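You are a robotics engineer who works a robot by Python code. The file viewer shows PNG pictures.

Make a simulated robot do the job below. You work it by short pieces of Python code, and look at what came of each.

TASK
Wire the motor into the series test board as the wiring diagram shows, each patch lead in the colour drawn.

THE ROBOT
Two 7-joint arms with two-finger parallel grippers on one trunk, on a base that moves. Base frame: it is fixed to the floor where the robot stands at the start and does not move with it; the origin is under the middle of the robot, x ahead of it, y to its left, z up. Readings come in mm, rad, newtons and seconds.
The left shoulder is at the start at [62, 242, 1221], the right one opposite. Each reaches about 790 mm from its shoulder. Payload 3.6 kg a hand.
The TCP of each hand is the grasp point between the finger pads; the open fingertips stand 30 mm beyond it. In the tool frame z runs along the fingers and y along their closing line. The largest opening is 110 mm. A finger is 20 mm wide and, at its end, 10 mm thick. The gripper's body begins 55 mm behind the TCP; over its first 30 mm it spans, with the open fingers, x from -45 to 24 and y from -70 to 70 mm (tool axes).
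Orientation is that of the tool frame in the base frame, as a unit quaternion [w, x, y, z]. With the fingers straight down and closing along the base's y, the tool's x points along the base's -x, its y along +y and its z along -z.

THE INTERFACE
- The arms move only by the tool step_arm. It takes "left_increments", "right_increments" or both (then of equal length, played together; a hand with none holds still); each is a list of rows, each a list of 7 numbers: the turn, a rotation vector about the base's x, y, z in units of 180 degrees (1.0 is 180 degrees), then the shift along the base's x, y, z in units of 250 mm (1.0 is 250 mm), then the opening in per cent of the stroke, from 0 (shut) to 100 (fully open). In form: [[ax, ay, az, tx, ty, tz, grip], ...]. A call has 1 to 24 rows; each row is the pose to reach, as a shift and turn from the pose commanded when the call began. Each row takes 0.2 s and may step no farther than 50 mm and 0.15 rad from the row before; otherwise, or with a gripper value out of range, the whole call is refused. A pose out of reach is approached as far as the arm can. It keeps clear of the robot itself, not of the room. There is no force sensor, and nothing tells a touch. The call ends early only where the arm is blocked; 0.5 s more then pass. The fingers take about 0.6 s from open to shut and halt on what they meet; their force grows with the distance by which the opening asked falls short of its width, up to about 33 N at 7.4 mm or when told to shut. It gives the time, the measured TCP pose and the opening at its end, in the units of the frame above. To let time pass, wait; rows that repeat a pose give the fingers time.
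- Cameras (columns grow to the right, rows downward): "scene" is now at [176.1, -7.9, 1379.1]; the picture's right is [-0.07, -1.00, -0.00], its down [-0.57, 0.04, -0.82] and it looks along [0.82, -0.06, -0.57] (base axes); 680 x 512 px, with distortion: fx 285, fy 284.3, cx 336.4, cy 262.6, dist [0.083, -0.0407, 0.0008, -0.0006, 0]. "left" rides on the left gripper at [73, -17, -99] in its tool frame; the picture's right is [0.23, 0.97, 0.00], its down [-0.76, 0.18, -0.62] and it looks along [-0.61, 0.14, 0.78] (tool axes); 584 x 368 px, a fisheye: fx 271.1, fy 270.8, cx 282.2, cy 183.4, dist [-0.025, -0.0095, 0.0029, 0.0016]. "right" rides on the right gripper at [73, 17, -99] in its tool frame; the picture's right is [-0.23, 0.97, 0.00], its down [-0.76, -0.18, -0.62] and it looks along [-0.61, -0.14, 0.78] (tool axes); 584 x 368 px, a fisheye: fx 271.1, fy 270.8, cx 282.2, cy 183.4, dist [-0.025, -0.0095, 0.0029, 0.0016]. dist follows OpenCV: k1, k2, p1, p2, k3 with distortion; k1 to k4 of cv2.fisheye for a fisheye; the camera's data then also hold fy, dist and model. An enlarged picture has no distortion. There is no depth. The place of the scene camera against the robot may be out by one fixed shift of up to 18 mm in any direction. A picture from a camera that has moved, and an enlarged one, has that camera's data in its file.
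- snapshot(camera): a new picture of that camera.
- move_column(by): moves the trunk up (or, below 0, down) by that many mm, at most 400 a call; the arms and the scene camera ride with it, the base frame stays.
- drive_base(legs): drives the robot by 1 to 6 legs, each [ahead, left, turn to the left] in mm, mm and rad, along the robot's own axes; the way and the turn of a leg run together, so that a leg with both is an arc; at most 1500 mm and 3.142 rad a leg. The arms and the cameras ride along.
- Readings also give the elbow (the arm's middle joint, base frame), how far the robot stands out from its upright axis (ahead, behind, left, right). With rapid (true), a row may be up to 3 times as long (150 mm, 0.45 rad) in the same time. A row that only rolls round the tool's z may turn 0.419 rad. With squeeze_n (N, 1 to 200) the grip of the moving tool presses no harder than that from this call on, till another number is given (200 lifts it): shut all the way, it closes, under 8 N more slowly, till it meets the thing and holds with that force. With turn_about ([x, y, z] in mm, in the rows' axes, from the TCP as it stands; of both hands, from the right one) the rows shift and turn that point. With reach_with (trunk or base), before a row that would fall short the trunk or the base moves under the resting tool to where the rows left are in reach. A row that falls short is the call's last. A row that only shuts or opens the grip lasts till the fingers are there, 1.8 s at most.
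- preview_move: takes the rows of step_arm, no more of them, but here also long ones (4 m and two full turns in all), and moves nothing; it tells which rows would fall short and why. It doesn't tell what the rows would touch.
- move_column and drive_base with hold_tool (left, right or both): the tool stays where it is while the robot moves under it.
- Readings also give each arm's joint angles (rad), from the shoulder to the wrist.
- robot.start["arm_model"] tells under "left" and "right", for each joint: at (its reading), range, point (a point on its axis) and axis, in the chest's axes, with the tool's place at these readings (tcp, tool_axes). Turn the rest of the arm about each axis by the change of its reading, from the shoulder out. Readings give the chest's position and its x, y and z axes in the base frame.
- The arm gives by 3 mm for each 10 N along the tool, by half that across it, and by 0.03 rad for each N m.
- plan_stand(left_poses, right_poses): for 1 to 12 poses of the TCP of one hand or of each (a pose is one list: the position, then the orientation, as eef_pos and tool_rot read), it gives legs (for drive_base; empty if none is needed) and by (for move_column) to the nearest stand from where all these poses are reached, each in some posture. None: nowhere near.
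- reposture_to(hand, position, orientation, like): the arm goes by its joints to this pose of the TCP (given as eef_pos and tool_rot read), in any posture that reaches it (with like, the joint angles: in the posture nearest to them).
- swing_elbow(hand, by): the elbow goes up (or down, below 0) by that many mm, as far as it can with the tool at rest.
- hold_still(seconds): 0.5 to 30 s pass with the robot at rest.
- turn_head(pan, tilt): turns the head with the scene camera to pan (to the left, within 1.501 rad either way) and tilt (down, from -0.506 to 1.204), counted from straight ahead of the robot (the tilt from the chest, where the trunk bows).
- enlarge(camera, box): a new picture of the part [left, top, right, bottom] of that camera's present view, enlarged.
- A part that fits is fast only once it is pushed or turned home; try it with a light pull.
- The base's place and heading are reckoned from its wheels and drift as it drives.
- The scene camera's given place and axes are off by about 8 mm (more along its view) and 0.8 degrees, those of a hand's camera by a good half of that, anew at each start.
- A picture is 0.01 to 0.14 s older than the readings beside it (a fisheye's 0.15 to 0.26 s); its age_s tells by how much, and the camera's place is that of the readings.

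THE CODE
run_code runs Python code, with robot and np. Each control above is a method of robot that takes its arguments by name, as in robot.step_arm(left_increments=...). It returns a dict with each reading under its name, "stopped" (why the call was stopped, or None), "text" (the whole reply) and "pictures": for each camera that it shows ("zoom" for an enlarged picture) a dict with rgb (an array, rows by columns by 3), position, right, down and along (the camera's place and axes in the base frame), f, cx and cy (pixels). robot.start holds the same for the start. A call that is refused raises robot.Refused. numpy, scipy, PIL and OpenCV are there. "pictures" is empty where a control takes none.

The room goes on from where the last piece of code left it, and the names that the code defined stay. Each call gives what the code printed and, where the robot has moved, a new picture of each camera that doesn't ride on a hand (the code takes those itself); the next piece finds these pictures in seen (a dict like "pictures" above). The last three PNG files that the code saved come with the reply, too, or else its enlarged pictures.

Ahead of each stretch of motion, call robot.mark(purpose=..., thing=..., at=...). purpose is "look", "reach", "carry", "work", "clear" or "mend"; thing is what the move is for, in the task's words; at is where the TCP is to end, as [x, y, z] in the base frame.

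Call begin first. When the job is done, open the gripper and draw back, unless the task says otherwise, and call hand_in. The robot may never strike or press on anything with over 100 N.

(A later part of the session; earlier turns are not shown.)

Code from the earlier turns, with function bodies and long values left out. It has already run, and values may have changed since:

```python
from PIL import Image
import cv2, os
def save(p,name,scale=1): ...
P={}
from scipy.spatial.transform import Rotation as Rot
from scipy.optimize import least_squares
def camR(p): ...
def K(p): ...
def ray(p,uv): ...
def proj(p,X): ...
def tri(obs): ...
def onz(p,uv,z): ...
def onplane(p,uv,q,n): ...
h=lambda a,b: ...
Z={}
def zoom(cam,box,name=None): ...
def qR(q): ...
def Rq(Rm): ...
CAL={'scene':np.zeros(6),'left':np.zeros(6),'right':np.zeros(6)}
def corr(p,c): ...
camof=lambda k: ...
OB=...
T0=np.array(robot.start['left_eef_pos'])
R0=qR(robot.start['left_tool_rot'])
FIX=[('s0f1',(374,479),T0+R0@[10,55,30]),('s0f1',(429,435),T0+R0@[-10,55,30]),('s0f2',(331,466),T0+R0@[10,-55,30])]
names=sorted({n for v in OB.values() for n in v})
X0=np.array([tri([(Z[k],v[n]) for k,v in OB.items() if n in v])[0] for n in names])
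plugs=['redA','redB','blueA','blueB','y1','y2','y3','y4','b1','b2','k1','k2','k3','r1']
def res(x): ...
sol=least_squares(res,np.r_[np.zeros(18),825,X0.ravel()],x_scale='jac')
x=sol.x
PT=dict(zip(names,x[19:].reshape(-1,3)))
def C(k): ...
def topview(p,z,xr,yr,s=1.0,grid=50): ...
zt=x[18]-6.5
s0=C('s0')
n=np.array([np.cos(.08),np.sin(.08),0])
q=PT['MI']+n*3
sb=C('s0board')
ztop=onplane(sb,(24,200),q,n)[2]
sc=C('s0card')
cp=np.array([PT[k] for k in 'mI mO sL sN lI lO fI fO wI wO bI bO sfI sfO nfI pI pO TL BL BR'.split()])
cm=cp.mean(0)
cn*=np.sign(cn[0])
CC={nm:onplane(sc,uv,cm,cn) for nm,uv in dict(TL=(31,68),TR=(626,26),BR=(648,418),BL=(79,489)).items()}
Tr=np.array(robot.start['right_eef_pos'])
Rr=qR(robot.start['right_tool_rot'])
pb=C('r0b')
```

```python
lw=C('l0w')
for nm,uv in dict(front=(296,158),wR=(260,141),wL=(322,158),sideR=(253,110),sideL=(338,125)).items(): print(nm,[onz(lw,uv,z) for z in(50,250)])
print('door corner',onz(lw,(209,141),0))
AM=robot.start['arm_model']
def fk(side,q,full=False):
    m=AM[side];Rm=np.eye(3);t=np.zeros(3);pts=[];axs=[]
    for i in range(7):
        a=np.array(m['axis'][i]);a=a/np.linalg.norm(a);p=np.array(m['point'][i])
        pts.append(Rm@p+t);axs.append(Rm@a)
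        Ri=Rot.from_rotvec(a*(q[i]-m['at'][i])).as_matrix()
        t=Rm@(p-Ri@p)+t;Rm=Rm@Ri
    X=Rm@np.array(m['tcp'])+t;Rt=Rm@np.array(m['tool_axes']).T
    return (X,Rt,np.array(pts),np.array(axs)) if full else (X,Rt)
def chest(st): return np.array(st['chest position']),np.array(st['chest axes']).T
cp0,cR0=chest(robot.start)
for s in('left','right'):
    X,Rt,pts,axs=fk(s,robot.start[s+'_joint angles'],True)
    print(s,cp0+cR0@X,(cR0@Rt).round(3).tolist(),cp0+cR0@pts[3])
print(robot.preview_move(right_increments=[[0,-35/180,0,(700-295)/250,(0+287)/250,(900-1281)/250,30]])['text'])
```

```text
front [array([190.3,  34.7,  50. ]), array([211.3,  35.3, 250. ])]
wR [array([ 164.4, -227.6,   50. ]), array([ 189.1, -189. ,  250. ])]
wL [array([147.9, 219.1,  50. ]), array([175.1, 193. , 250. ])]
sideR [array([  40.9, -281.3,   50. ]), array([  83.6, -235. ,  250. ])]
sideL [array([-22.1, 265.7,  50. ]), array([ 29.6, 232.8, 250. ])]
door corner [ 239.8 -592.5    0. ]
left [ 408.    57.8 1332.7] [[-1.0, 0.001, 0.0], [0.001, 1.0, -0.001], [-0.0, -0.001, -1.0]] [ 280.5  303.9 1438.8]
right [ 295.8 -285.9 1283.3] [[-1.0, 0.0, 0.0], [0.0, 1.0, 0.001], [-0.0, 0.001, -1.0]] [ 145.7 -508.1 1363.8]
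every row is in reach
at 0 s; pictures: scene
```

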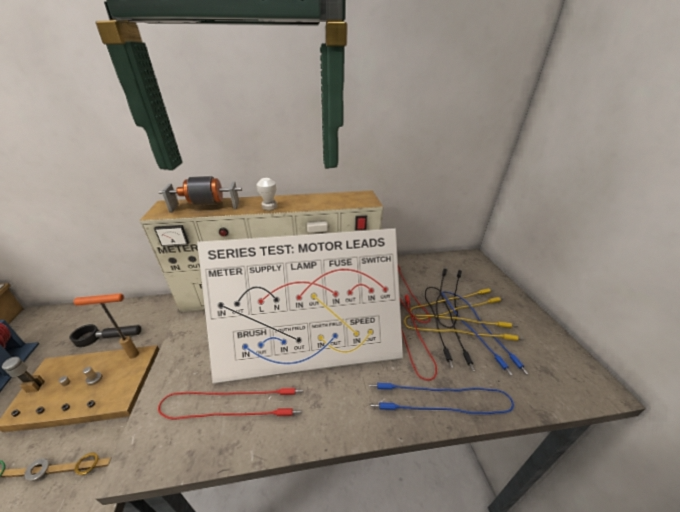

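```python
def Rtool(phi,th):
    phi=np.radians(phi);th=np.radians(th);u=np.array([np.cos(phi),np.sin(phi),0]);k=np.array([0,0,1.])
    z=np.sin(th)*u-np.cos(th)*k;x=-np.cos(th)*u-np.sin(th)*k
    return np.array([x,np.cross(z,x),z]).T
_M={s:(np.array([np.array(a)/np.linalg.norm(a) for a in AM[s]['axis']]),np.array(AM[s]['point']),np.array(AM[s]['at']),np.array(AM[s]['tcp']),Rot.from_matrix(np.array(AM[s]['tool_axes']).T).as_matrix(),np.array(AM[s]['range'])) for s in('left','right')}
def rod(a,t):
    Km=np.array([[0,-a[2],a[1]],[a[2],0,-a[0]],[-a[1],a[0],0]]);return np.eye(3)+np.sin(t)*Km+(1-np.cos(t))*Km@Km
def fk(side,q,full=False):
    A,Pp,at,tcp,ta,rg=_M[side];Rm=np.eye(3);t=np.zeros(3);pts=np.zeros((7,3));axs=np.zeros((7,3))
    for i in range(7):
        pts[i]=Rm@Pp[i]+t;axs[i]=Rm@A[i];Ri=rod(A[i],q[i]-at[i]);t=Rm@(Pp[i]-Ri@Pp[i])+t;Rm=Rm@Ri
    X=Rm@tcp+t;Rt=Rm@ta
    return (X,Rt,pts,axs) if full else (X,Rt)
def rv(Rm): return cv2.Rodrigues(Rm)[0].ravel()
def ik(side,X,Rt,q0,it=60,center=0.0):
    rg=_M[side][5];q=np.array(q0,float)
    for i in range(it):
        x,Rm,pts,axs=fk(side,q,True);e=np.r_[(X-x)/300,rv(Rt@Rm.T)]
        ne=np.linalg.norm(e)
        if ne<1e-3 and (center==0 or i>it-10): return q,True
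        J=np.vstack([np.cross(axs,x-pts).T/300,axs.T]);W=np.ones(7)
        for _ in range(3):
            Jw=J*W;Jp=Jw.T@np.linalg.inv(Jw@Jw.T+(1e-4+0.02*ne**2)*np.eye(6));dq=Jp@e
            if center and i<it-12:
                g=np.exp(-(q-rg[:,0])/0.2)-np.exp(-(rg[:,1]-q)/0.2);dq=dq+center*W*((np.eye(7)-Jp@Jw)@g)
            bad=((q+dq<rg[:,0])&(q<=rg[:,0]+1e-6))|((q+dq>rg[:,1])&(q>=rg[:,1]-1e-6))
            if not bad.any(): break
            W[bad]=0
        dq*=min(1,0.4/max(np.abs(dq).max(),1e-9));q=np.clip(q+dq,rg[:,0],rg[:,1])
    return q,ne<2e-3
def chest_at(bx,by,psi,dz=0):
    Rz=rod([0,0,1],np.radians(psi));return Rz@np.array([43.4,-5.8,1224.1+dz])+[bx,by,0],Rz@cR0
rng=np.random.default_rng(0)
def allik(side,X,Rt,ch,n=25):
    cpos,cR=ch;rg=_M[side][5];out=[]
    for i in range(n):
        q,ok=ik(side,cR.T@(X-cpos),cR.T@Rt,rng.uniform(rg[:,0],rg[:,1]),center=0.3)
        if ok and not any(np.abs(q-o).max()<0.4 for o in out): out.append(q)
    return out
def margin(side,q): rg=_M[side][5];return np.minimum(q-rg[:,0],rg[:,1]-q).min()
def tcp_for(c,phi,th): Rt=Rtool(phi,th);return np.array(c,float)-23*Rt[:,2],Rt
poses={'meterIN':((750,355,975),4.6),'switch':((790,-118,975),4.6),'low':((755,290,880),4.6),'lowR':((785,-70,880),4.6),
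'redF':((475,86,809),-88),'blueF':((474,-113,809),88),'y1':((625,-451,809),-100),'y4':((796,-473,809),-78),'b1':((560,-427,809),-176),'k2':((584,-280,809),178),'k3':((883,-434,809),-30),'r1':((775,-238,809),0),'drag':((680,-100,809),-90)}
ch=chest_at(130,60,25,-50)
for k,(c,phi) in poses.items():
    X,Rt=tcp_for(c,phi,33);print(k)
    for q in allik('right',X,Rt,ch,20):
        print('   ',q.round(2).tolist(),'m %.2f'%margin('right',q),'elbow',(ch[0]+ch[1]@fk('right',q,True)[2][3]).round())
```

```text
meterIN
    [1.7, -0.25, -1.73, 0.56, 1.62, -1.53, 1.71] m 0.15 elbow [ 514.   83. 1171.]
    [1.74, -0.26, -1.85, 0.56, -2.28, 1.49, -2.3] m 0.14 elbow [ 513.   84. 1178.]
    [1.4, -0.37, -0.61, 0.56, 2.61, 1.78, -2.72] m 0.03 elbow [ 490.   98. 1114.]
    [1.54, -0.27, -1.21, 0.56, 1.15, -1.7, 1.67] m 0.13 elbow [ 510.   85. 1140.]
switch
    [-0.63, 1.98, 0.5, 1.96, 1.45, -1.08, 1.54] m 0.52 elbow [ 512. -344. 1255.]
    [0.81, -0.05, 0.56, 1.96, 0.7, -2.51, 0.61] m 0.35 elbow [489. -46. 947.]
    [0.71, 1.12, -0.41, 1.96, 1.44, -1.87, 1.44] m 0.55 elbow [ 503. -343. 1065.]
    [1.87, 1.33, -1.84, 1.96, 1.46, -1.39, 1.5] m 0.55 elbow [ 509. -363. 1183.]
    [-0.52, 2.1, 0.3, 1.96, -2.19, 0.93, -2.07] m 0.46 elbow [ 513. -327. 1288.]
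low
    [1.67, -0.0, -2.0, 0.99, -2.33, 1.33, -1.95] m 0.40 elbow [ 562.   19. 1155.]
    [1.56, 0.03, -1.76, 0.99, 1.4, -1.47, 1.92] m 0.44 elbow [ 564.    9. 1125.]
    [1.16, -0.05, -0.95, 0.99, 0.81, -1.8, 1.7] m 0.35 elbow [ 526.   16. 1031.]
lowR
    [0.48, 0.16, 0.22, 1.89, 0.72, -2.11, 0.83] m 0.56 elbow [ 436. -131.  894.]
    [0.51, 0.03, 0.32, 1.89, 2.32, 2.1, 2.4] m 0.44 elbow [431. -94. 895.]
    [-0.93, 2.27, 0.43, 1.89, 1.1, -0.83, 1.96] m 0.23 elbow [ 565. -265. 1255.]
    [-0.92, 2.28, 0.42, 1.89, -2.47, 0.82, -1.6] m 0.23 elbow [ 566. -262. 1258.]
    [1.28, 1.17, -1.44, 1.89, 1.18, -1.38, 1.65] m 0.62 elbow [ 534. -329. 1116.]
    [1.76, 1.13, -2.04, 1.89, -2.62, 1.18, -2.04] m 0.25 elbow [ 548. -317. 1170.]
redF
    [1.52, 0.19, -1.99, 1.77, -2.28, 2.07, -0.24] m 0.57 elbow [ 581.  -37. 1108.]
    [1.51, 0.19, -1.99, 1.77, 2.27, -2.08, -1.97] m 0.58 elbow [ 581.  -38. 1106.]
blueF
    [1.89, 0.24, 2.57, 2.4, -0.82, -1.44, 2.97] m 0.00 elbow [ 600.  -94. 1209.]
    [-0.76, 0.7, 0.45, 2.4, -2.32, 1.44, 1.8] m 0.11 elbow [ 234. -396. 1004.]
    [2.66, 1.21, 2.57, 2.4, 2.55, 0.16, -1.79] m 0.00 elbow [ 484. -377. 1236.]
    [-0.57, 1.98, -0.53, 2.4, 2.25, 0.21, -1.49] m 0.11 elbow [ 496. -365. 1242.]
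    [1.02, 1.75, -1.85, 2.4, 1.26, -0.4, -0.37] m 0.11 elbow [ 400. -432. 1182.]
    [-0.51, 0.29, 0.56, 2.4, 1.8, -2.06, -0.43] m 0.11 elbow [ 197. -295.  918.]
    [-0.15, 1.81, -0.82, 2.4, 0.63, -0.17, 0.24] m 0.11 elbow [ 452. -403. 1218.]
    [-0.21, 1.82, -0.77, 2.4, -2.72, 0.16, -2.85] m 0.11 elbow [ 456. -400. 1221.]
    [1.59, -0.13, 2.35, 2.4, 1.34, 2.07, -1.09] m 0.11 elbow [ 563.   10. 1122.]
y1
    [-0.55, 1.91, -0.35, 1.67, 1.64, -1.14, 2.9] m 0.10 elbow [ 490. -374. 1229.]
    [0.68, 0.09, 1.25, 1.67, -0.38, -1.79, 1.29] m 0.49 elbow [ 472. -116.  917.]
    [2.04, 0.57, 2.5, 1.67, 2.43, -0.24, 2.28] m 0.07 elbow [ 591. -201. 1238.]
    [1.34, 1.63, -1.87, 1.67, 1.54, -1.59, 2.91] m 0.09 elbow [ 429. -419. 1161.]
    [-0.3, 0.95, 0.42, 1.67, 1.31, -2.28, 2.79] m 0.21 elbow [ 362. -393. 1005.]
    [1.99, 0.52, 2.46, 1.67, -0.43, 0.2, -1.31] m 0.11 elbow [ 596. -184. 1229.]
    [1.18, 1.63, -1.71, 1.67, -2.54, 1.58, -1.17] m 0.32 elbow [ 430. -418. 1163.]
    [-0.86, 1.42, 0.46, 1.67, -2.72, 1.75, -1.32] m 0.14 elbow [ 410. -425. 1131.]
    [0.35, 0.26, 0.94, 1.67, 0.18, -2.19, 1.79] m 0.66 elbow [ 413. -195.  889.]
y4
    [1.3, 1.26, -1.74, 0.95, -2.35, 1.28, -1.74] m 0.51 elbow [ 515. -351. 1121.]
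    [1.41, 0.39, 1.92, 0.95, -1.62, -0.83, 0.82] m 0.64 elbow [ 593. -155. 1087.]
    [0.84, 0.45, 1.0, 0.95, -0.35, -1.5, 1.21] m 0.85 elbow [ 531. -198.  980.]
    [1.57, 0.47, 2.2, 0.95, 0.69, 0.65, -2.57] m 0.37 elbow [ 599. -172. 1125.]
    [0.53, 1.03, -0.22, 0.95, 0.96, -1.65, 1.96] m 0.92 elbow [ 486. -339. 1031.]
    [0.98, 1.25, -1.23, 0.95, 1.37, -1.39, 2.1] m 0.90 elbow [ 504. -355. 1098.]
b1
    [-0.31, 1.62, -0.32, 1.32, -1.81, 1.74, -0.53] m 0.84 elbow [ 449. -409. 1167.]
    [-1.15, 2.35, -0.62, 1.32, -2.76, -1.14, 2.75] m 0.00 elbow [ 576. -264. 1211.]
    [-0.59, 1.45, 0.2, 1.31, -2.17, 2.0, -0.62] m 0.56 elbow [ 423. -419. 1129.]
    [1.34, 1.59, -1.89, 1.32, 2.36, -1.82, -2.55] m 0.45 elbow [ 440. -413. 1156.]
    [0.23, 1.59, -0.81, 1.32, -1.88, 1.79, -0.54] m 0.97 elbow [ 443. -412. 1160.]
    [1.29, 0.37, 1.85, 1.31, -1.25, -1.8, 2.39] m 0.61 elbow [ 582. -154. 1057.]
    [1.35, 0.38, 1.9, 1.31, 0.73, 1.72, -1.83] m 0.67 elbow [ 587. -156. 1070.]
    [-0.71, 1.86, -0.25, 1.31, -1.34, 1.44, -0.53] m 0.44 elbow [ 490. -377. 1206.]
k2
    [1.43, 0.02, 1.9, 1.54, -1.26, -1.83, 2.65] m 0.35 elbow [ 576.  -41. 1085.]
    [1.22, -0.03, 1.65, 1.54, 0.77, 2.17, -1.86] m 0.37 elbow [ 552.  -39. 1029.]
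    [1.54, 0.06, 2.02, 1.54, 0.67, 1.66, -1.53] m 0.46 elbow [ 587.  -50. 1115.]
    [0.37, 1.37, -0.64, 1.54, -2.17, 2.07, -0.18] m 0.69 elbow [ 457. -394. 1101.]
    [-0.92, 2.01, 0.08, 1.54, -1.24, 1.36, -0.09] m 0.23 elbow [ 530. -337. 1216.]
k3
    [1.29, 1.2, -1.75, 0.79, 1.6, -0.72, 0.98] m 0.76 elbow [ 525. -339. 1114.]
    [1.18, 0.45, 1.53, 0.79, 2.02, 1.04, 2.47] m 0.53 elbow [ 572. -184. 1041.]
    [1.34, 1.2, -1.84, 0.79, -1.86, 0.69, -2.52] m 0.49 elbow [ 527. -337. 1117.]
    [0.67, 0.74, 0.41, 0.79, 0.55, -1.26, 0.59] m 0.76 elbow [ 511. -277.  997.]
r1
    [0.42, 0.08, 0.79, 1.78, 0.62, -1.83, 0.19] m 0.48 elbow [ 412. -130.  883.]
    [1.65, -0.07, 2.15, 1.78, 2.12, 1.16, 1.1] m 0.34 elbow [ 576.   -9. 1144.]
    [1.34, 1.46, -1.81, 1.78, 0.95, -0.82, 1.47] m 0.73 elbow [ 471. -393. 1145.]
    [0.01, 1.27, -0.24, 1.78, 1.02, -1.07, 1.22] m 0.73 elbow [ 433. -399. 1072.]
    [1.6, -0.1, 2.09, 1.78, -0.36, -1.21, -1.33] m 0.31 elbow [ 571.   -2. 1130.]
    [0.74, -0.14, 1.15, 1.78, 2.36, 1.77, 1.8] m 0.26 elbow [457. -40. 925.]
    [0.32, 1.42, -0.68, 1.78, -2.64, 0.93, -2.29] m 0.22 elbow [ 453. -399. 1112.]
    [-0.9, 1.88, 0.22, 1.78, -2.66, 0.61, -1.68] m 0.20 elbow [ 507. -363. 1200.]
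drag
    [0.55, -0.23, 0.33, 1.62, -0.01, -2.49, 2.4] m 0.17 elbow [404. -15. 906.]
    [1.62, 0.76, -2.08, 1.62, -2.41, 1.92, -0.82] m 0.46 elbow [ 594. -213. 1142.]
    [1.29, 0.83, -1.6, 1.62, 1.95, -2.3, -2.59] m 0.41 elbow [ 574. -237. 1081.]
at 0 s; pictures: none, as the robot has not moved
```

```python
rw=C('r0w')
print('door',tri([(rw,(253,197)),(lw,(209,141))]))
for uv in[(462,40),(440,85),(400,104),(380,110),(376,125),(368,143),(355,158),(335,167)]:
    print(uv,onplane(rw,uv,[0,0,0],[0,1,0]))
for uv in[(295,78),(297,96),(297,108),(297,122),(297,140),(296,158)]:
    o,d=ray(lw,uv);print(uv,[ (o+d*(z-o[2])/d[2])[0].round() for z in(1100,900,800,600,400)])
print('T',tri([(C('s0'),h(160,603)),(C('r0'),h(1112,323))]),tri([(C('s0'),h(235,596)),(C('r0'),h(1090,333))]))
zoom('scene',[395,270,495,350],'s0pile2');zoom('right',[280,160,350,230],'r0pile2')
```

```text
door (array([ 236.8, -617.5,  -56. ]), array([0.8, 0.8]))
(462, 40) [ 126.5    0.  1010.3]
(440, 85) [157.1   0.  989.5]
(400, 104) [144.9   0.  877.8]
(380, 110) [128.2   0.  783.6]
(376, 125) [151.8   0.  768.3]
(368, 143) [181.1   0.  722.6]
(355, 158) [205.3   0.  607.8]
(335, 167) [209.5   0.  279.4]
(295, 78) [np.float64(224.0), np.float64(157.0), np.float64(123.0), np.float64(56.0), np.float64(-11.0)]
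(297, 96) [np.float64(238.0), np.float64(179.0), np.float64(149.0), np.float64(90.0), np.float64(31.0)]
(297, 108) [np.float64(248.0), np.float64(195.0), np.float64(169.0), np.float64(116.0), np.float64(64.0)]
(297, 122) [np.float64(261.0), np.float64(216.0), np.float64(194.0), np.float64(149.0), np.float64(104.0)]
(297, 140) [np.float64(280.0), np.float64(246.0), np.float64(229.0), np.float64(195.0), np.float64(162.0)]
(296, 158) [np.float64(301.0), np.float64(280.0), np.float64(269.0), np.float64(248.0), np.float64(227.0)]
T (array([672.2, 511.1, 945.2]), array([0.4, 0.4])) (array([674.8, 438.3, 948.9]), array([1.3, 1.3]))
at 0 s; pictures: 023_zoom.png, 024_zoom.png
```

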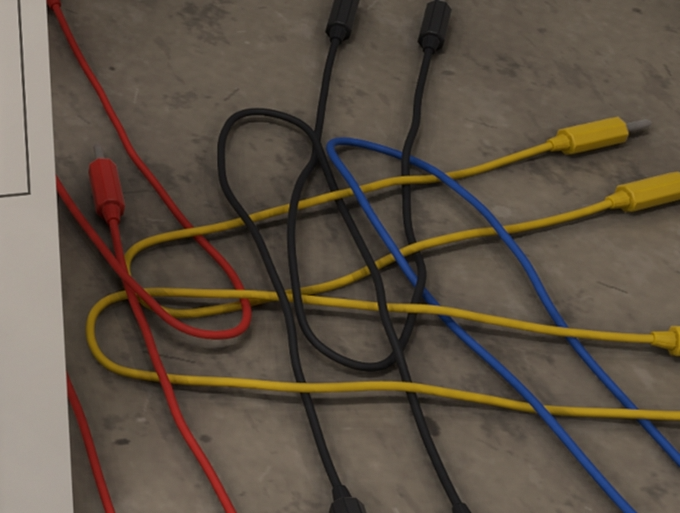

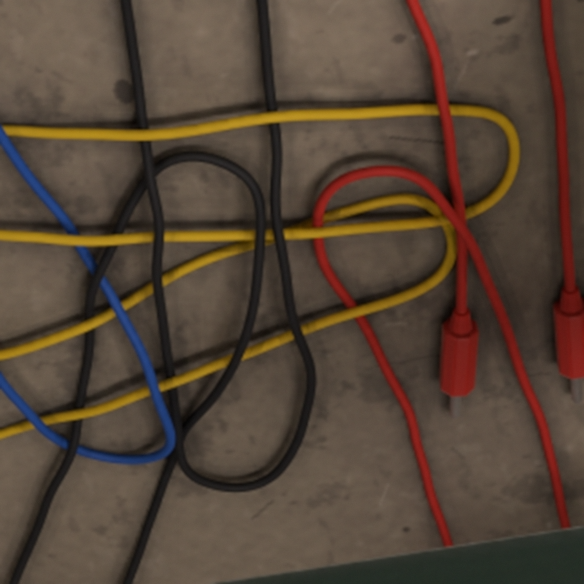

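```python
from scipy.spatial.transform import Slerp
ST=dict(robot.start)
def upd(r):
    global ST
    ST.update({k:v for k,v in r.items() if k!='pictures'})
    if r.get('stopped'): print('STOPPED:',r['stopped'])
    return r
def pose(side): return np.array(ST[side+'_eef_pos'],float),qR(ST[side+'_tool_rot'])
def show(side):
    X,Rm=pose(side);z=Rm[:,2];y=Rm[:,1]
    print(side,'t',ST['t'],'tcp',X,'yaw %.1f tilt %.1f roll %.1f'%(np.degrees(np.arctan2(-y[0],y[1])),np.degrees(np.arccos(-z[2])),np.degrees(np.arcsin(y[2]))),'w',ST[side+'_width'],'q',np.round(ST[side+'_joint angles'],2).tolist(),'elbow',ST[side+'_elbow'],'chest',ST['chest position'])
def drive_to(x,y,deg):
    bx,by,bh=ST['robot x, y, heading'];d=rod([0,0,1],-bh)[:2,:2]@np.array([x-bx,y-by]);D=np.radians(deg)-bh
    M=np.eye(2) if abs(D)<1e-4 else np.array([[np.sin(D),-(1-np.cos(D))],[1-np.cos(D),np.sin(D)]])/D
    a=np.linalg.solve(M,d);r=upd(robot.drive_base(legs=[[float(a[0]),float(a[1]),float(D)]]));print('base',ST['robot x, y, heading']);return r
def path(X0,R0,g0,wps,v=40.,w=0.13,smooth=True):
    """wps: list of (X,R,grip[,v]); returns poses one per row, corners rounded, eased at both ends"""
    Xs=[np.array(X0,float)];Rs=[R0];gs=[g0];ts=[0.]
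    for wp in wps:
        X,Rm,g=wp[:3];vv=wp[3] if len(wp)>3 else v
        Rm=Rs[-1] if Rm is None else Rm;g=gs[-1] if g is None else g
        dt=max(np.linalg.norm(np.array(X)-Xs[-1])/vv,np.linalg.norm(rv(Rm@Rs[-1].T))/w,0.05)
        Xs.append(np.array(X,float));Rs.append(Rm);gs.append(g);ts.append(ts[-1]+dt)
    Tt=ts[-1];sl=Slerp(ts,Rot.from_matrix(np.array(Rs)));Xs=np.array(Xs)
    n=max(1,int(np.ceil(Tt+(1.0 if smooth and Tt>1.5 else 0))))
    st=np.ones(n)
    if smooth and n>2: st[0]=0.55;st[-1]=0.45
    tt=np.minimum(np.cumsum(st)/st.sum()*Tt,Tt)
    return [(np.array([np.interp(t,ts,Xs[:,i]) for i in range(3)]),sl(t).as_matrix(),float(np.interp(t,ts,gs))) for t in tt]
def torows(X0,R0,ps): return [[*map(float,rv(Rm@R0.T)/np.pi),*map(float,(X-X0)/250),float(np.clip(g,0,100))] for X,Rm,g in ps]
GR={'left':100.,'right':100.}
def run(side,ps,**kw):
    X0,R0=pose(side);k=int(np.ceil(len(ps)/24));m=int(np.ceil(len(ps)/k))
    for i in range(0,len(ps),m):
        part=ps[i:i+m]
        r=upd(robot.step_arm(**{side+'_increments':torows(X0,R0,part)},**kw));X0,R0,GR[side]=part[-1]
        if r.get('stopped'): break
    show(side);return r
def go(side,wps,v=40.,w=0.13,**kw):
    X0,R0=pose(side);return run(side,path(X0,R0,GR[side],wps,v,w),**kw)
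def prev(side,wps):
    X0,R0=pose(side);r=robot.preview_move(**{side+'_increments':torows(X0,R0,[(np.array(a[0],float),a[1],50) for a in wps])});print(r['text'])
def track(side,ps,q,ch,center=0.05):
    out=[]
    for X,Rm,g in ps:
        q,ok=ik(side,ch[1].T@(X-ch[0]),ch[1].T@Rm,q,it=25,center=center);out.append((q.copy(),ok,ch[0]+ch[1]@fk(side,q,True)[2][3]))
    return out
# card grasp
ctop=(CC['TL']+CC['TR'])/2;cdown=(CC['BL']+CC['BR'])/2-ctop;cdown-=cn*(cdown@cn);cdown/=np.linalg.norm(cdown)
Rcard=np.array([np.cross(cn,cdown),cn,cdown]).T;print(ctop,Rcard.round(3).tolist())
Xg=ctop+10*cdown-8*cn
ch1=chest_at(170,30,-20);Xs,Rs=fk('left',ST['left_joint angles']);Xs=ch1[0]+ch1[1]@Xs;Rs=ch1[1]@Rs;print(Xs)
ps=path(Xs,Rs,100,[(Xg-90*cdown-20*cn,Rcard,40),(Xg,Rcard,40)])
for q,ok,e in track('left',ps,np.array(ST['left_joint angles']),ch1): print(q.round(2).tolist(),ok,e)
```

```text
[ 713.3   45.1 1065.1] [[-0.092, 0.857, -0.507], [0.996, 0.082, -0.041], [0.006, -0.508, -0.861]]
[ 571.1  -61.  1332.7]
[2.45, 0.33, -1.68, 1.44, -1.63, 2.22, -2.84] True [ 544.5  223.2 1429.4]
[2.39, 0.39, -1.68, 1.47, -1.62, 2.18, -2.95] True [ 558.2  238.6 1412.7]
[2.33, 0.5, -1.67, 1.49, -1.6, 2.11, -3.0] False [ 570.9  268.8 1390.9]
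[2.5, 0.56, -2.01, 1.6, -1.24, 1.76, -3.0] False [ 546.9  296.6 1415.7]
[2.02, 0.71, -1.39, 1.63, -1.74, 2.07, -3.0] False [ 596.8  318.9 1311.2]
[2.25, 0.76, -1.79, 1.7, -1.4, 1.72, -3.0] False [ 574.3  341.4 1347.8]
[1.91, 0.81, -1.39, 1.76, -1.7, 1.9, -3.0] False [ 595.7  344.7 1279.9]
[2.16, 0.82, -1.79, 1.82, -1.42, 1.58, -3.0] False [ 578.5  355.8 1323. ]
[1.81, 0.84, -1.39, 1.88, -1.74, 1.77, -3.0] False [ 596.4  352.2 1256.1]
[2.08, 0.84, -1.79, 1.94, -1.49, 1.44, -3.0] False [ 584.2  357.7 1303.6]
[1.84, 0.83, -1.6, 2.01, -1.81, 1.57, -3.0] False [ 597.9  348.5 1256.2]
[2.31, 0.75, -2.3, 2.0, -1.47, 1.09, -3.0] False [ 573.3  342.7 1348.9]
[1.95, 0.83, -1.9, 2.05, -1.82, 1.36, -3.0] False [ 593.7  352.4 1273.4]
at 0 s; pictures: none, as the robot has not moved
```

```python
Rcard=np.array([np.cross(-cn,cdown),-cn,cdown]).T;calong=Rcard[:,0]
Xg=ctop+10*cdown-8*cn+10*calong
for stand in[(170,30,-20),(180,60,-10)]:
    ch1=chest_at(*stand);Xs,Rs=fk('left',ST['left_joint angles']);Xs=ch1[0]+ch1[1]@Xs;Rs=ch1[1]@Rs;print(Xs)
    Rz=rod([0,0,1],np.radians(stand[2]));Xp=Rz@[300,480,1310]+[stand[0],stand[1],0];Rp=Rtool(90+stand[2]+20,0);print('park',Xp)
    ps=path(Xs,Rs,100,[(Xg-90*cdown-20*cn,Rcard,40),(Xg,Rcard,40),(Xg+[-60,0,120],Rcard,0),(Xg+[-130,100,250],Rtool(94,0),0),(Xp,Rp,0)])
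    for q,ok,e in track('left',ps,np.array(ST['left_joint angles']),ch1)[::3]: print(q.round(2).tolist(),ok,e)
```

```text
[ 571.1  -61.  1332.7]
park [ 616.1  378.4 1310. ]
[2.47, 0.3, -1.7, 1.42, -1.65, 2.26, -2.74] True [ 538.1  214.3 1436. ]
[2.41, 0.32, -1.79, 1.39, -1.67, 2.31, -2.5] True [ 553.3  216.7 1418.7]
[2.33, 0.34, -1.87, 1.33, -1.67, 2.35, -2.27] True [ 569.   219.9 1397.7]
[2.25, 0.37, -1.93, 1.25, -1.67, 2.37, -2.03] True [ 584.   224.3 1373.3]
[2.15, 0.4, -1.97, 1.14, -1.66, 2.38, -1.79] True [ 597.5  229.7 1345.9]
[2.05, 0.43, -1.98, 1.01, -1.64, 2.38, -1.55] True [ 608.5  235.  1316.4]
[1.85, 0.55, -1.85, 1.22, -1.62, 2.09, -1.2] True [ 618.8  265.6 1259.8]
[2.03, 0.63, -1.78, 1.45, -1.57, 2.22, -1.05] True [ 604.5  292.8 1307.9]
[2.33, 0.8, -1.72, 1.77, -1.66, 2.29, -0.93] True [ 560.8  356.8 1360.4]
[2.65, 0.99, -1.79, 1.92, -1.85, 2.52, -1.15] True [ 502.7  420.8 1379.1]
[2.97, 1.21, -2.14, 1.87, -2.26, 2.86, -1.8] False [ 456.6  478.5 1344.7]
[2.97, 1.29, -2.23, 1.68, -2.48, 2.86, -2.13] False [ 455.6  489.4 1321. ]
[ 590.8   40.1 1332.7]
park [ 558.8  480.6 1310. ]
[2.47, 0.28, -1.7, 1.4, -1.65, 2.26, -2.74] True [ 510.8  300.9 1436.1]
[2.39, 0.22, -1.8, 1.3, -1.67, 2.32, -2.51] True [ 527.3  280.2 1418. ]
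[2.3, 0.16, -1.88, 1.15, -1.67, 2.37, -2.29] True [ 543.9  259.2 1393.9]
[2.19, 0.1, -1.97, 0.96, -1.66, 2.43, -2.1] True [ 559.   237.6 1363.4]
[2.07, 0.02, -2.05, 0.7, -1.66, 2.52, -1.95] True [ 570.3  212.3 1325.7]
[1.92, 0.02, -2.0, 0.61, -1.65, 2.45, -1.66] True [ 581.5  209.4 1283.2]
[1.9, 0.21, -1.82, 1.04, -1.6, 2.21, -1.25] True [ 589.9  264.2 1281.7]
[2.11, 0.35, -1.72, 1.36, -1.57, 2.23, -1.05] True [ 569.9  313.5 1343.5]
[2.41, 0.57, -1.65, 1.71, -1.66, 2.26, -0.93] True [ 515.2  388.  1403.2]
[2.58, 0.87, -1.74, 1.87, -1.78, 2.42, -1.15] True [ 462.1  474.  1392.3]
[2.86, 1.14, -2.03, 1.88, -2.09, 2.72, -1.65] True [ 400.2  537.7 1359.2]
[2.97, 1.28, -2.21, 1.73, -2.44, 2.86, -2.07] False [ 381.6  561.1 1323.5]
at 0 s; pictures: none, as the robot has not moved
```

```python
robot.mark(purpose="reach",thing="wiring diagram card",at=Xg.round().tolist())
drive_to(170,30,-20)
show('left');show('right')
Xpre=Xg-65*cdown-10*cn
prev('left',[(Xpre,Rcard),(Xg,Rcard)])
def snap(cam,name=None):
    p=robot.snapshot(camera=cam)['pictures'][cam]
    if name: Z[name]=p
    return p
snap('scene','s1');snap('left','l1')
im=Z['s1']['rgb'].copy();im=cv2.resize(im,None,fx=2,fy=2,interpolation=cv2.INTER_CUBIC)
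for X in list(CC.values())+[PT[k] for k in('MI','MO','redA','blueA','y1','k3')]:
    u=proj(C('s1'),X)*2+.5;cv2.circle(im,tuple(int(a) for a in u),4,(0,255,0),1)
Image.fromarray(im).save('s1.png')
```

```text
base [174.0, 23.5, -0.348]
left t 2.5 tcp [ 575.8  -59.9 1329.9] yaw -19.9 tilt 0.1 roll -0.0 w 109.9 q [2.48, 0.29, -1.69, 1.42, -1.64, 2.26, -2.78] elbow [539.0, 212.6, 1439.5] chest [211.8, 10.0, 1222.5]
right t 2.5 tcp [ 354.8 -345.6 1281.2] yaw -20.0 tilt 0.1 roll 0.1 w 110.1 q [2.79, 1.11, -1.9, 2.12, -1.73, 2.42, -3.01] elbow [138.9, -504.4, 1364.7] chest [211.8, 10.0, 1222.5]
every row is in reach
at 2 s; pictures: scene, s1.png
```

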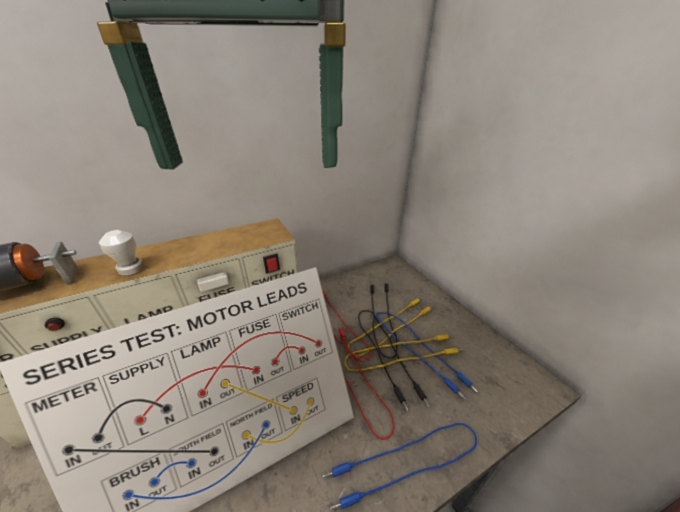

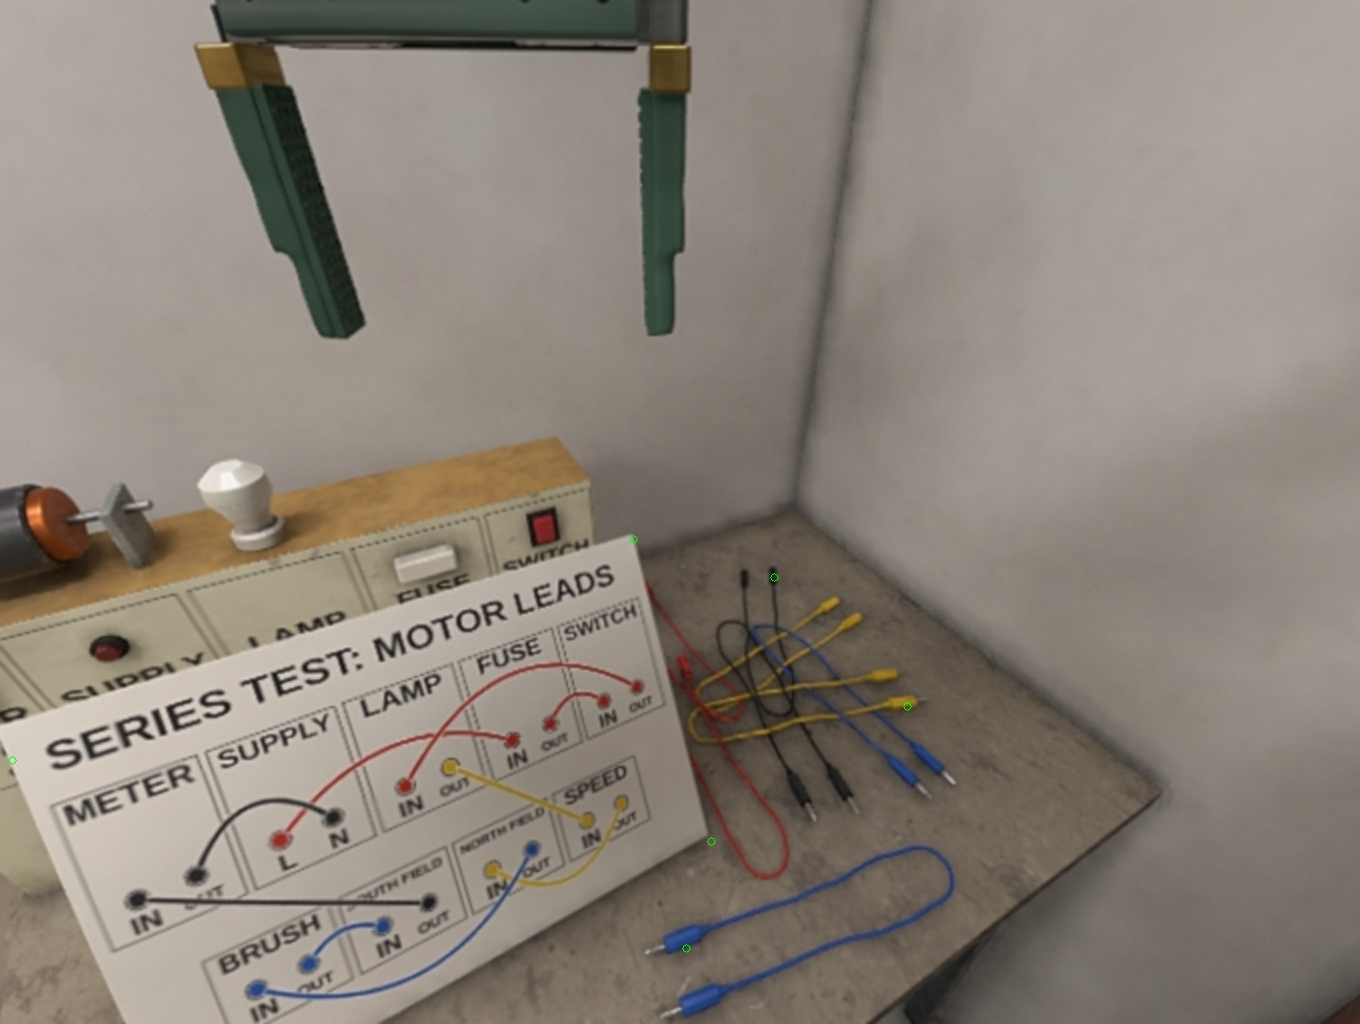

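```python
Xpre=Xg-75*cdown-8*cn
go('left',[(Xpre,Rcard,42)],v=42,w=0.14)
snap('left','l2');snap('scene','s2');save(Z['l2'],'l2.png',2)
```

```text
left t 6.5 tcp [ 732.1   37.  1130.8] yaw 95.8 tilt 30.7 roll 30.7 w 45.7 q [2.0, 0.45, -1.96, 1.01, -1.63, 2.33, -1.44] elbow [614.2, 243.4, 1300.4] chest [211.5, 10.0, 1222.5]
at 6 s; pictures: scene, l2.png
```

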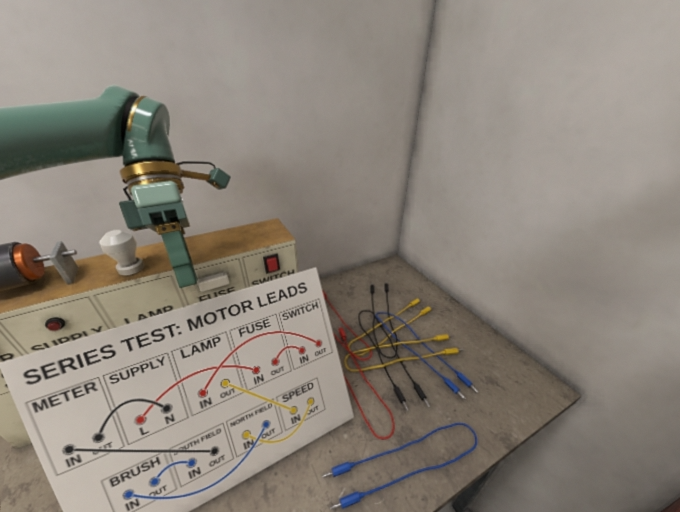

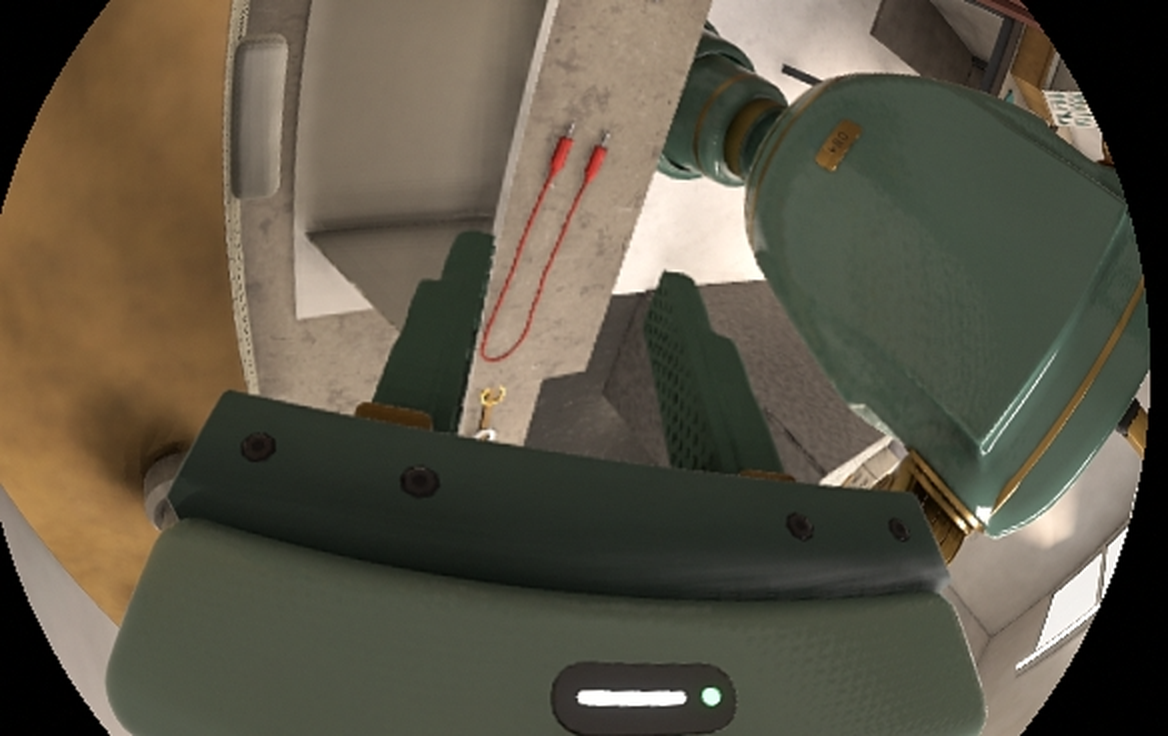

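```python
X,Rm=pose('left');l2=C('l2')
for uv in[(553,2),(522,100),(498,200)]:
    print('card top edge, tool',Rm.T@(onplane(l2,h(*uv),X+65*Rm[:,2],Rm[:,2])-X))
for uv in[(231,10),(224,150),(232,300),(245,385)]:
    W=onz(l2,h(*uv),1080);print('board edge',W,Rm.T@(W-X))
for nm,uv in dict(redA=(561,153),redB=(596,163)).items(): print(nm,onz(l2,h(*uv),809),PT[nm])
print('foot back',onz(l2,h(297,318),804),onz(l2,h(297,5),804))
p=zoom('scene',[95,140,255,300],'s2g');pc=C('s2g')
im=p['rgb'].copy()
for xx in range(-60,101,20):
    for zz in range(-140,41,20):
        u=proj(pc,X+Rm@[xx,25,zz]);cv2.circle(im,tuple(int(round(a)) for a in u),2,(255,0,0) if xx==0 or zz==0 else (255,255,0),-1)
Image.fromarray(im).resize((im.shape[1]*3//2,im.shape[0]*3//2),Image.LANCZOS).save('g.png')
```

```text
card top edge, tool [ 74.5 -23.6  65. ]
card top edge, tool [ 42.2 -25.8  65. ]
card top edge, tool [  7.8 -26.9  65. ]
board edge [ 812.2  -23.5 1080. ] [ 68.3 -89.2   5.3]
board edge [ 809.4    9.3 1080. ] [ 35.3 -89.6   5.4]
board edge [ 806.5   50.6 1080. ] [ -6.  -90.7   5.3]
board edge [ 804.2   80.7 1080. ] [-36.2 -91.4   5.3]
redA [528.8  81.1 809. ] [516.4  84.1 809.4]
redB [486.8  85.3 809. ] [474.9  86.6 809.2]
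foot back [746.7 252.7 804. ] [777.8 -12.3 804. ]
at 6 s; pictures: g.png
```

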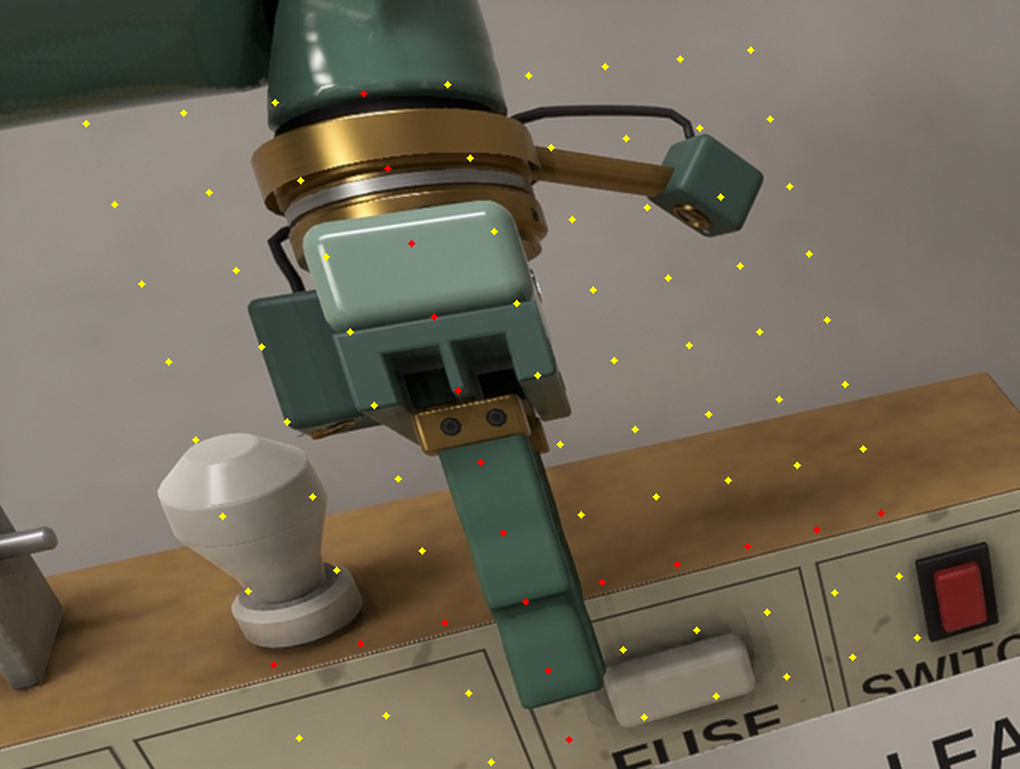

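```python
X,Rm=pose('left');Rg=Rm@rod([0,0,1],np.radians(1.5))
Xg=X+Rm@[0,-18,70]
robot.mark(purpose="reach",thing="wiring diagram card",at=Xg.round().tolist())
ps=path(X,Rm,42,[(X+Rm@[0,-17,18],Rg,42,18),(Xg,Rg,42,22)])
ps+=[(Xg,Rg,0)]
run('left',ps)
CARD_GRASP=pose('left')
snap('left','l3');snap('scene','s3');save(Z['l3'],'l3.png',2)
```

```text
left t 9.3 tcp [ 713.    36.  1061.6] yaw 93.7 tilt 30.3 roll 30.3 w 2.8 q [1.86, 0.54, -1.88, 1.19, -1.61, 2.1, -1.26] elbow [620.7, 262.6, 1259.6] chest [211.7, 9.9, 1222.5]
at 9 s; pictures: scene, l3.png
```

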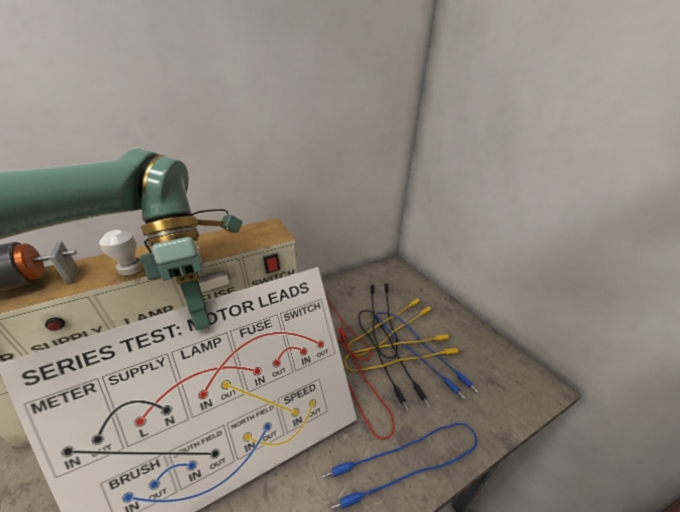

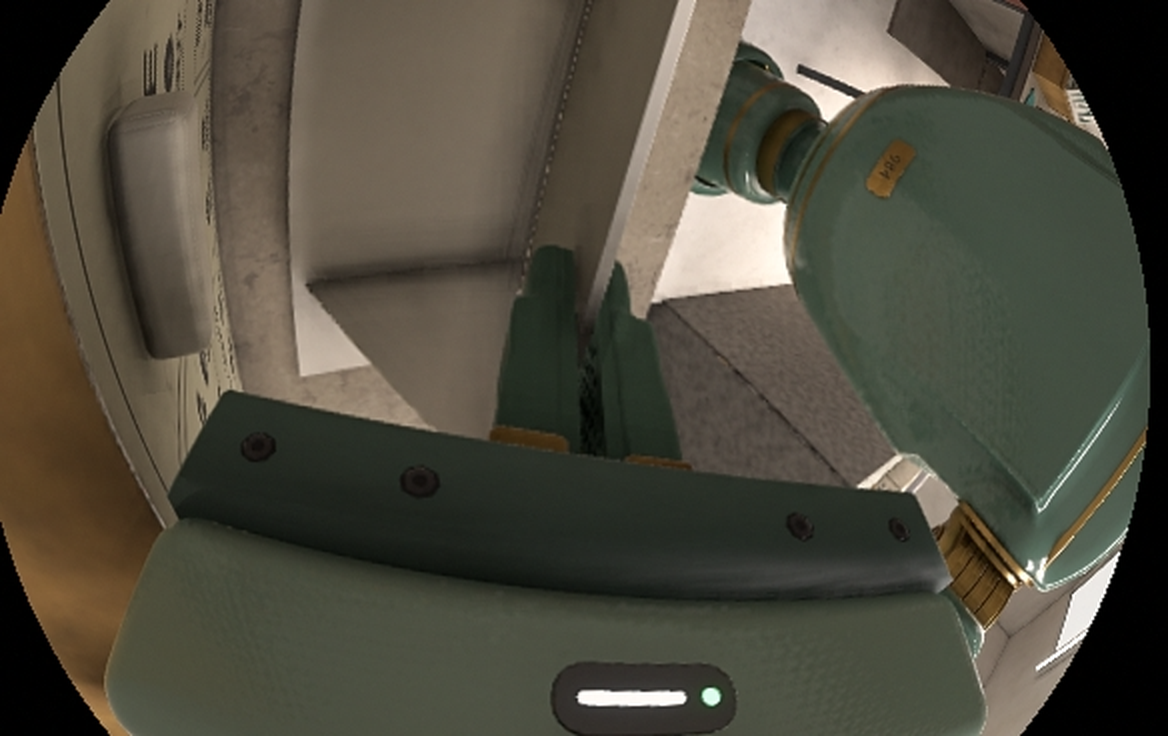

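```python
def Rc(yaw,roll): return Rtool(yaw,0)@rod([1,0,0],-np.radians(roll))
print(np.round(Rc(93.7,30.3)-pose('left')[1],2))
cardpts=np.array([[a,b,c] for a in np.linspace(-218,198,9) for b,c in[(0,-8),(0,100),(0,200),(0,289),(-82,241),(-164,193)]])
l0=C('l0')
print('motor top', tri([(C('l0'),h(911,331)),(C('s0'),h(30,730))]), [onz(l0,h(1001,327),z) for z in(950,1000,1050)],[onz(l0,h(945,385),z) for z in(950,1000,1050)])
def boxd(Pn,lo,hi): return np.linalg.norm(np.maximum(np.maximum(np.array(lo)-Pn,Pn-np.array(hi)),0),axis=1).min()
def clear(X,Rm,base):
    Pn=X+cardpts@Rm.T;loc=(Pn-[779,390,0])@rod([0,0,1],.08)
    return dict(board=boxd(loc,[-20,-540,800],[115,0,1170]),T=boxd(Pn,[660,420,800],[700,530,965]),big=boxd(Pn,[470,600,800],[900,1000,1030]),body=np.hypot(Pn[:,0]-base[0]-40*np.cos(base[2]),Pn[:,1]-base[1]-40*np.sin(base[2])).min(),low=Pn[:,2].min())
X,Rm=pose('left');b=ST['robot x, y, heading']
Rz=rod([0,0,1],b[2]);Xp=Rz@[200,500,1290]+[b[0],b[1],0];Rp=Rc(125,12);print(Xp)
wps=[(X+[-14,0,28],Rm,0,18),(X+[-70,20,130],Rc(94,24),0),(np.array([590,220,1280.]),Rc(105,14),0),(Xp,Rp,0)]
ps=path(X,Rm,0,wps,v=38,w=0.1)
for (Xi,Ri,g),(q,ok,e) in list(zip(ps,track('left',ps,np.array(ST['left_joint angles']),chest(ST))))[::2]:
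    print(Xi,q.round(2).tolist(),ok,e,{k:int(v) for k,v in clear(Xi,Ri,b).items()},'elb',int(np.linalg.norm(Xi+cardpts@Ri.T-e,axis=1).min()))
for t in np.linspace(0,1,6):
    bb=np.array(b)*(1-t)+t*np.array([130,60,np.radians(25)]);Rr_=rod([0,0,1],bb[2]-b[2])
    Xi=Rr_@(Xp-[b[0],b[1],0])+[bb[0],bb[1],0];print(Xi,{k:int(v) for k,v in clear(Xi,Rr_@Rp,bb).items()})
prev('left',wps)
```

```text
[[-0.  0. -0.]
 [-0. -0.  0.]
 [-0.  0.  0.]]
motor top (array([609.6, 659.8, 830.4]), array([1.3, 1.3])) [array([501.7, 706.3, 950. ]), array([ 484.5,  637. , 1000. ]), array([ 467.2,  567.8, 1050. ])] [array([619.2, 666.4, 950. ]), array([ 589.8,  601.3, 1000. ]), array([ 560.3,  536.2, 1050. ])]
[ 532.3  425.4 1290. ]
[ 708.7   36.  1070.2] [1.88, 0.54, -1.87, 1.21, -1.61, 2.11, -1.25] True [ 620.4  265.  1264.5] {'board': 31, 'T': 169, 'big': 345, 'body': 352, 'low': 819} elb 204
[ 685.6   40.8 1113.9] [1.96, 0.61, -1.83, 1.36, -1.61, 2.14, -1.15] True [ 613.1  286.3 1287.3] {'board': 47, 'T': 160, 'big': 339, 'body': 336, 'low': 859} elb 180
[ 650.6   53.3 1177.8] [2.11, 0.68, -1.78, 1.55, -1.61, 2.2, -1.04] True [ 597.   314.1 1320.6] {'board': 64, 'T': 144, 'big': 324, 'body': 320, 'low': 915} elb 148
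[ 627.1  105.1 1218.1] [2.25, 0.85, -1.78, 1.72, -1.64, 2.29, -0.99] True [ 569.3  367.  1336.4] {'board': 61, 'T': 88, 'big': 267, 'body': 320, 'low': 947} elb 123
[ 606.9  167.7 1251.8] [2.43, 1.02, -1.82, 1.83, -1.73, 2.44, -1.05] True [ 531.2  419.3 1341.3] {'board': 46, 'T': 57, 'big': 198, 'body': 334, 'low': 974} elb 95
[ 586.7  231.7 1280.6] [2.7, 1.17, -1.97, 1.88, -1.91, 2.69, -1.24] True [ 487.7  461.8 1338.6] {'board': 34, 'T': 89, 'big': 129, 'body': 353, 'low': 999} elb 67
[ 566.8  302.8 1284. ] [2.97, 1.32, -2.19, 1.93, -2.1, 2.86, -1.35] False [ 455.3  493.9 1312.2] {'board': 26, 'T': 95, 'big': 58, 'body': 375, 'low': 1002} elb 35
[ 546.8  373.9 1287.5] [2.97, 1.43, -2.16, 1.95, -2.17, 2.86, -1.26] False [ 448.7  506.3 1280.4] {'board': 21, 'T': 99, 'big': 24, 'body': 409, 'low': 1005} elb 25
[ 532.3  425.4 1290. ] [2.97, 1.5, -2.14, 1.93, -2.24, 2.86, -1.23] False [ 444.4  511.8 1261.9] {'board': 19, 'T': 102, 'big': 23, 'body': 441, 'low': 1007} elb 43
[ 532.3  425.4 1290. ] {'board': 19, 'T': 102, 'big': 23, 'body': 441, 'low': 1007}
[ 456.4  483.8 1290. ] {'board': 86, 'T': 102, 'big': 37, 'body': 441, 'low': 1007}
[ 373.3  531.  1290. ] {'board': 195, 'T': 116, 'big': 37, 'body': 441, 'low': 1007}
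[ 284.9  566.1 1290. ] {'board': 306, 'T': 183, 'big': 37, 'body': 441, 'low': 1007}
[ 193.1  588.5 1290. ] {'board': 403, 'T': 280, 'big': 62, 'body': 441, 'low': 1007}
[ 100.   597.7 1290. ] {'board': 488, 'T': 372, 'big': 158, 'body': 441, 'low': 1007}
left hand would fall short: row 4 (row 4: joint 1, 6 at its end (1 is at the shoulder); short by 159.0 mm and 0.262 rad; another posture of the arm reaches the last pose; with reach_with the robot looks for a place from which the rows are in reach)
at 9 s; pictures: scene
```

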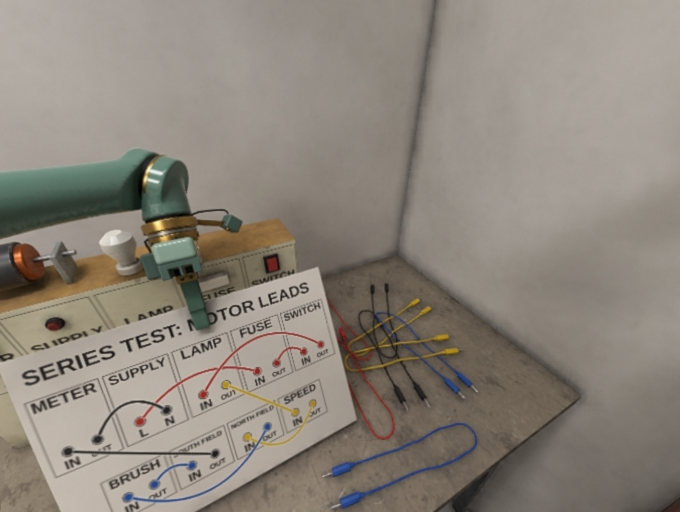

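```python
dense=np.array([[a,b,c] for a in np.linspace(-218,198,15) for b,c in[(0,-8),(0,50),(0,100),(0,200),(0,289),(-82,241),(-164,193)]])
def segd(Pn,a,b):
    t=np.clip((Pn-a)@(b-a)/np.sum((b-a)**2),0,1);return np.linalg.norm(Pn-a-t[:,None]*(b-a),axis=1).min()
ch=chest(ST);q0=np.array([2.43,1.02,-1.82,1.83,-1.73,2.44,-1.05]);out=[]
b2=np.array([130,60,np.radians(25)]);R12=rod([0,0,1],b2[2]-b[2])
for px in(520,560,600):
  for py in(140,200,260):
    for pz in(1200,1240):
      for yw in(75,90,105):
        for rl in(0,12):
            Xi=np.array([px,py,pz],float);Ri=Rc(yw,rl)
            q,ok=ik('left',ch[1].T@(Xi-ch[0]),ch[1].T@Ri,q0,it=25,center=0.05)
            if not ok: continue
            pts=ch[0]+fk('left',q,True)[2]@ch[1].T;Pn=Xi+dense@Ri.T
            arm=min(segd(Pn,pts[1],pts[3]),segd(Pn,pts[3],pts[5]));c=clear(Xi,Ri,b)
            P2=(Pn-[b[0],b[1],0])@R12.T+[b2[0],b2[1],0]
            wk=boxd(P2,[520,-600,800],[800,380,1300])
            if margin('left',q)>0.15 and arm>100 and c['board']>45 and c['T']>50 and c['big']>50: out.append((int(wk),px,py,pz,yw,rl,round(margin('left',q),2),int(arm),{k:int(v) for k,v in c.items()}))
for o in sorted(out,key=lambda o:-o[0])[:14]: print(o)
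```

```text
(66, 520, 200, 1240, 75, 12, np.float64(0.31), 117, {'board': 66, 'T': 61, 'big': 173, 'body': 199, 'low': 957})
(27, 560, 200, 1240, 90, 12, np.float64(0.38), 100, {'board': 80, 'T': 52, 'big': 182, 'body': 288, 'low': 957})
(24, 520, 140, 1200, 75, 12, np.float64(0.27), 131, {'board': 71, 'T': 94, 'big': 233, 'body': 204, 'low': 917})
(24, 520, 140, 1240, 75, 12, np.float64(0.36), 116, {'board': 71, 'T': 97, 'big': 233, 'body': 204, 'low': 957})
(0, 520, 140, 1200, 90, 0, np.float64(0.15), 104, {'board': 77, 'T': 74, 'big': 242, 'body': 309, 'low': 911})
(0, 560, 140, 1200, 90, 12, np.float64(0.39), 116, {'board': 80, 'T': 63, 'big': 242, 'body': 288, 'low': 917})
at 9 s; pictures: none, as the robot has not moved
```

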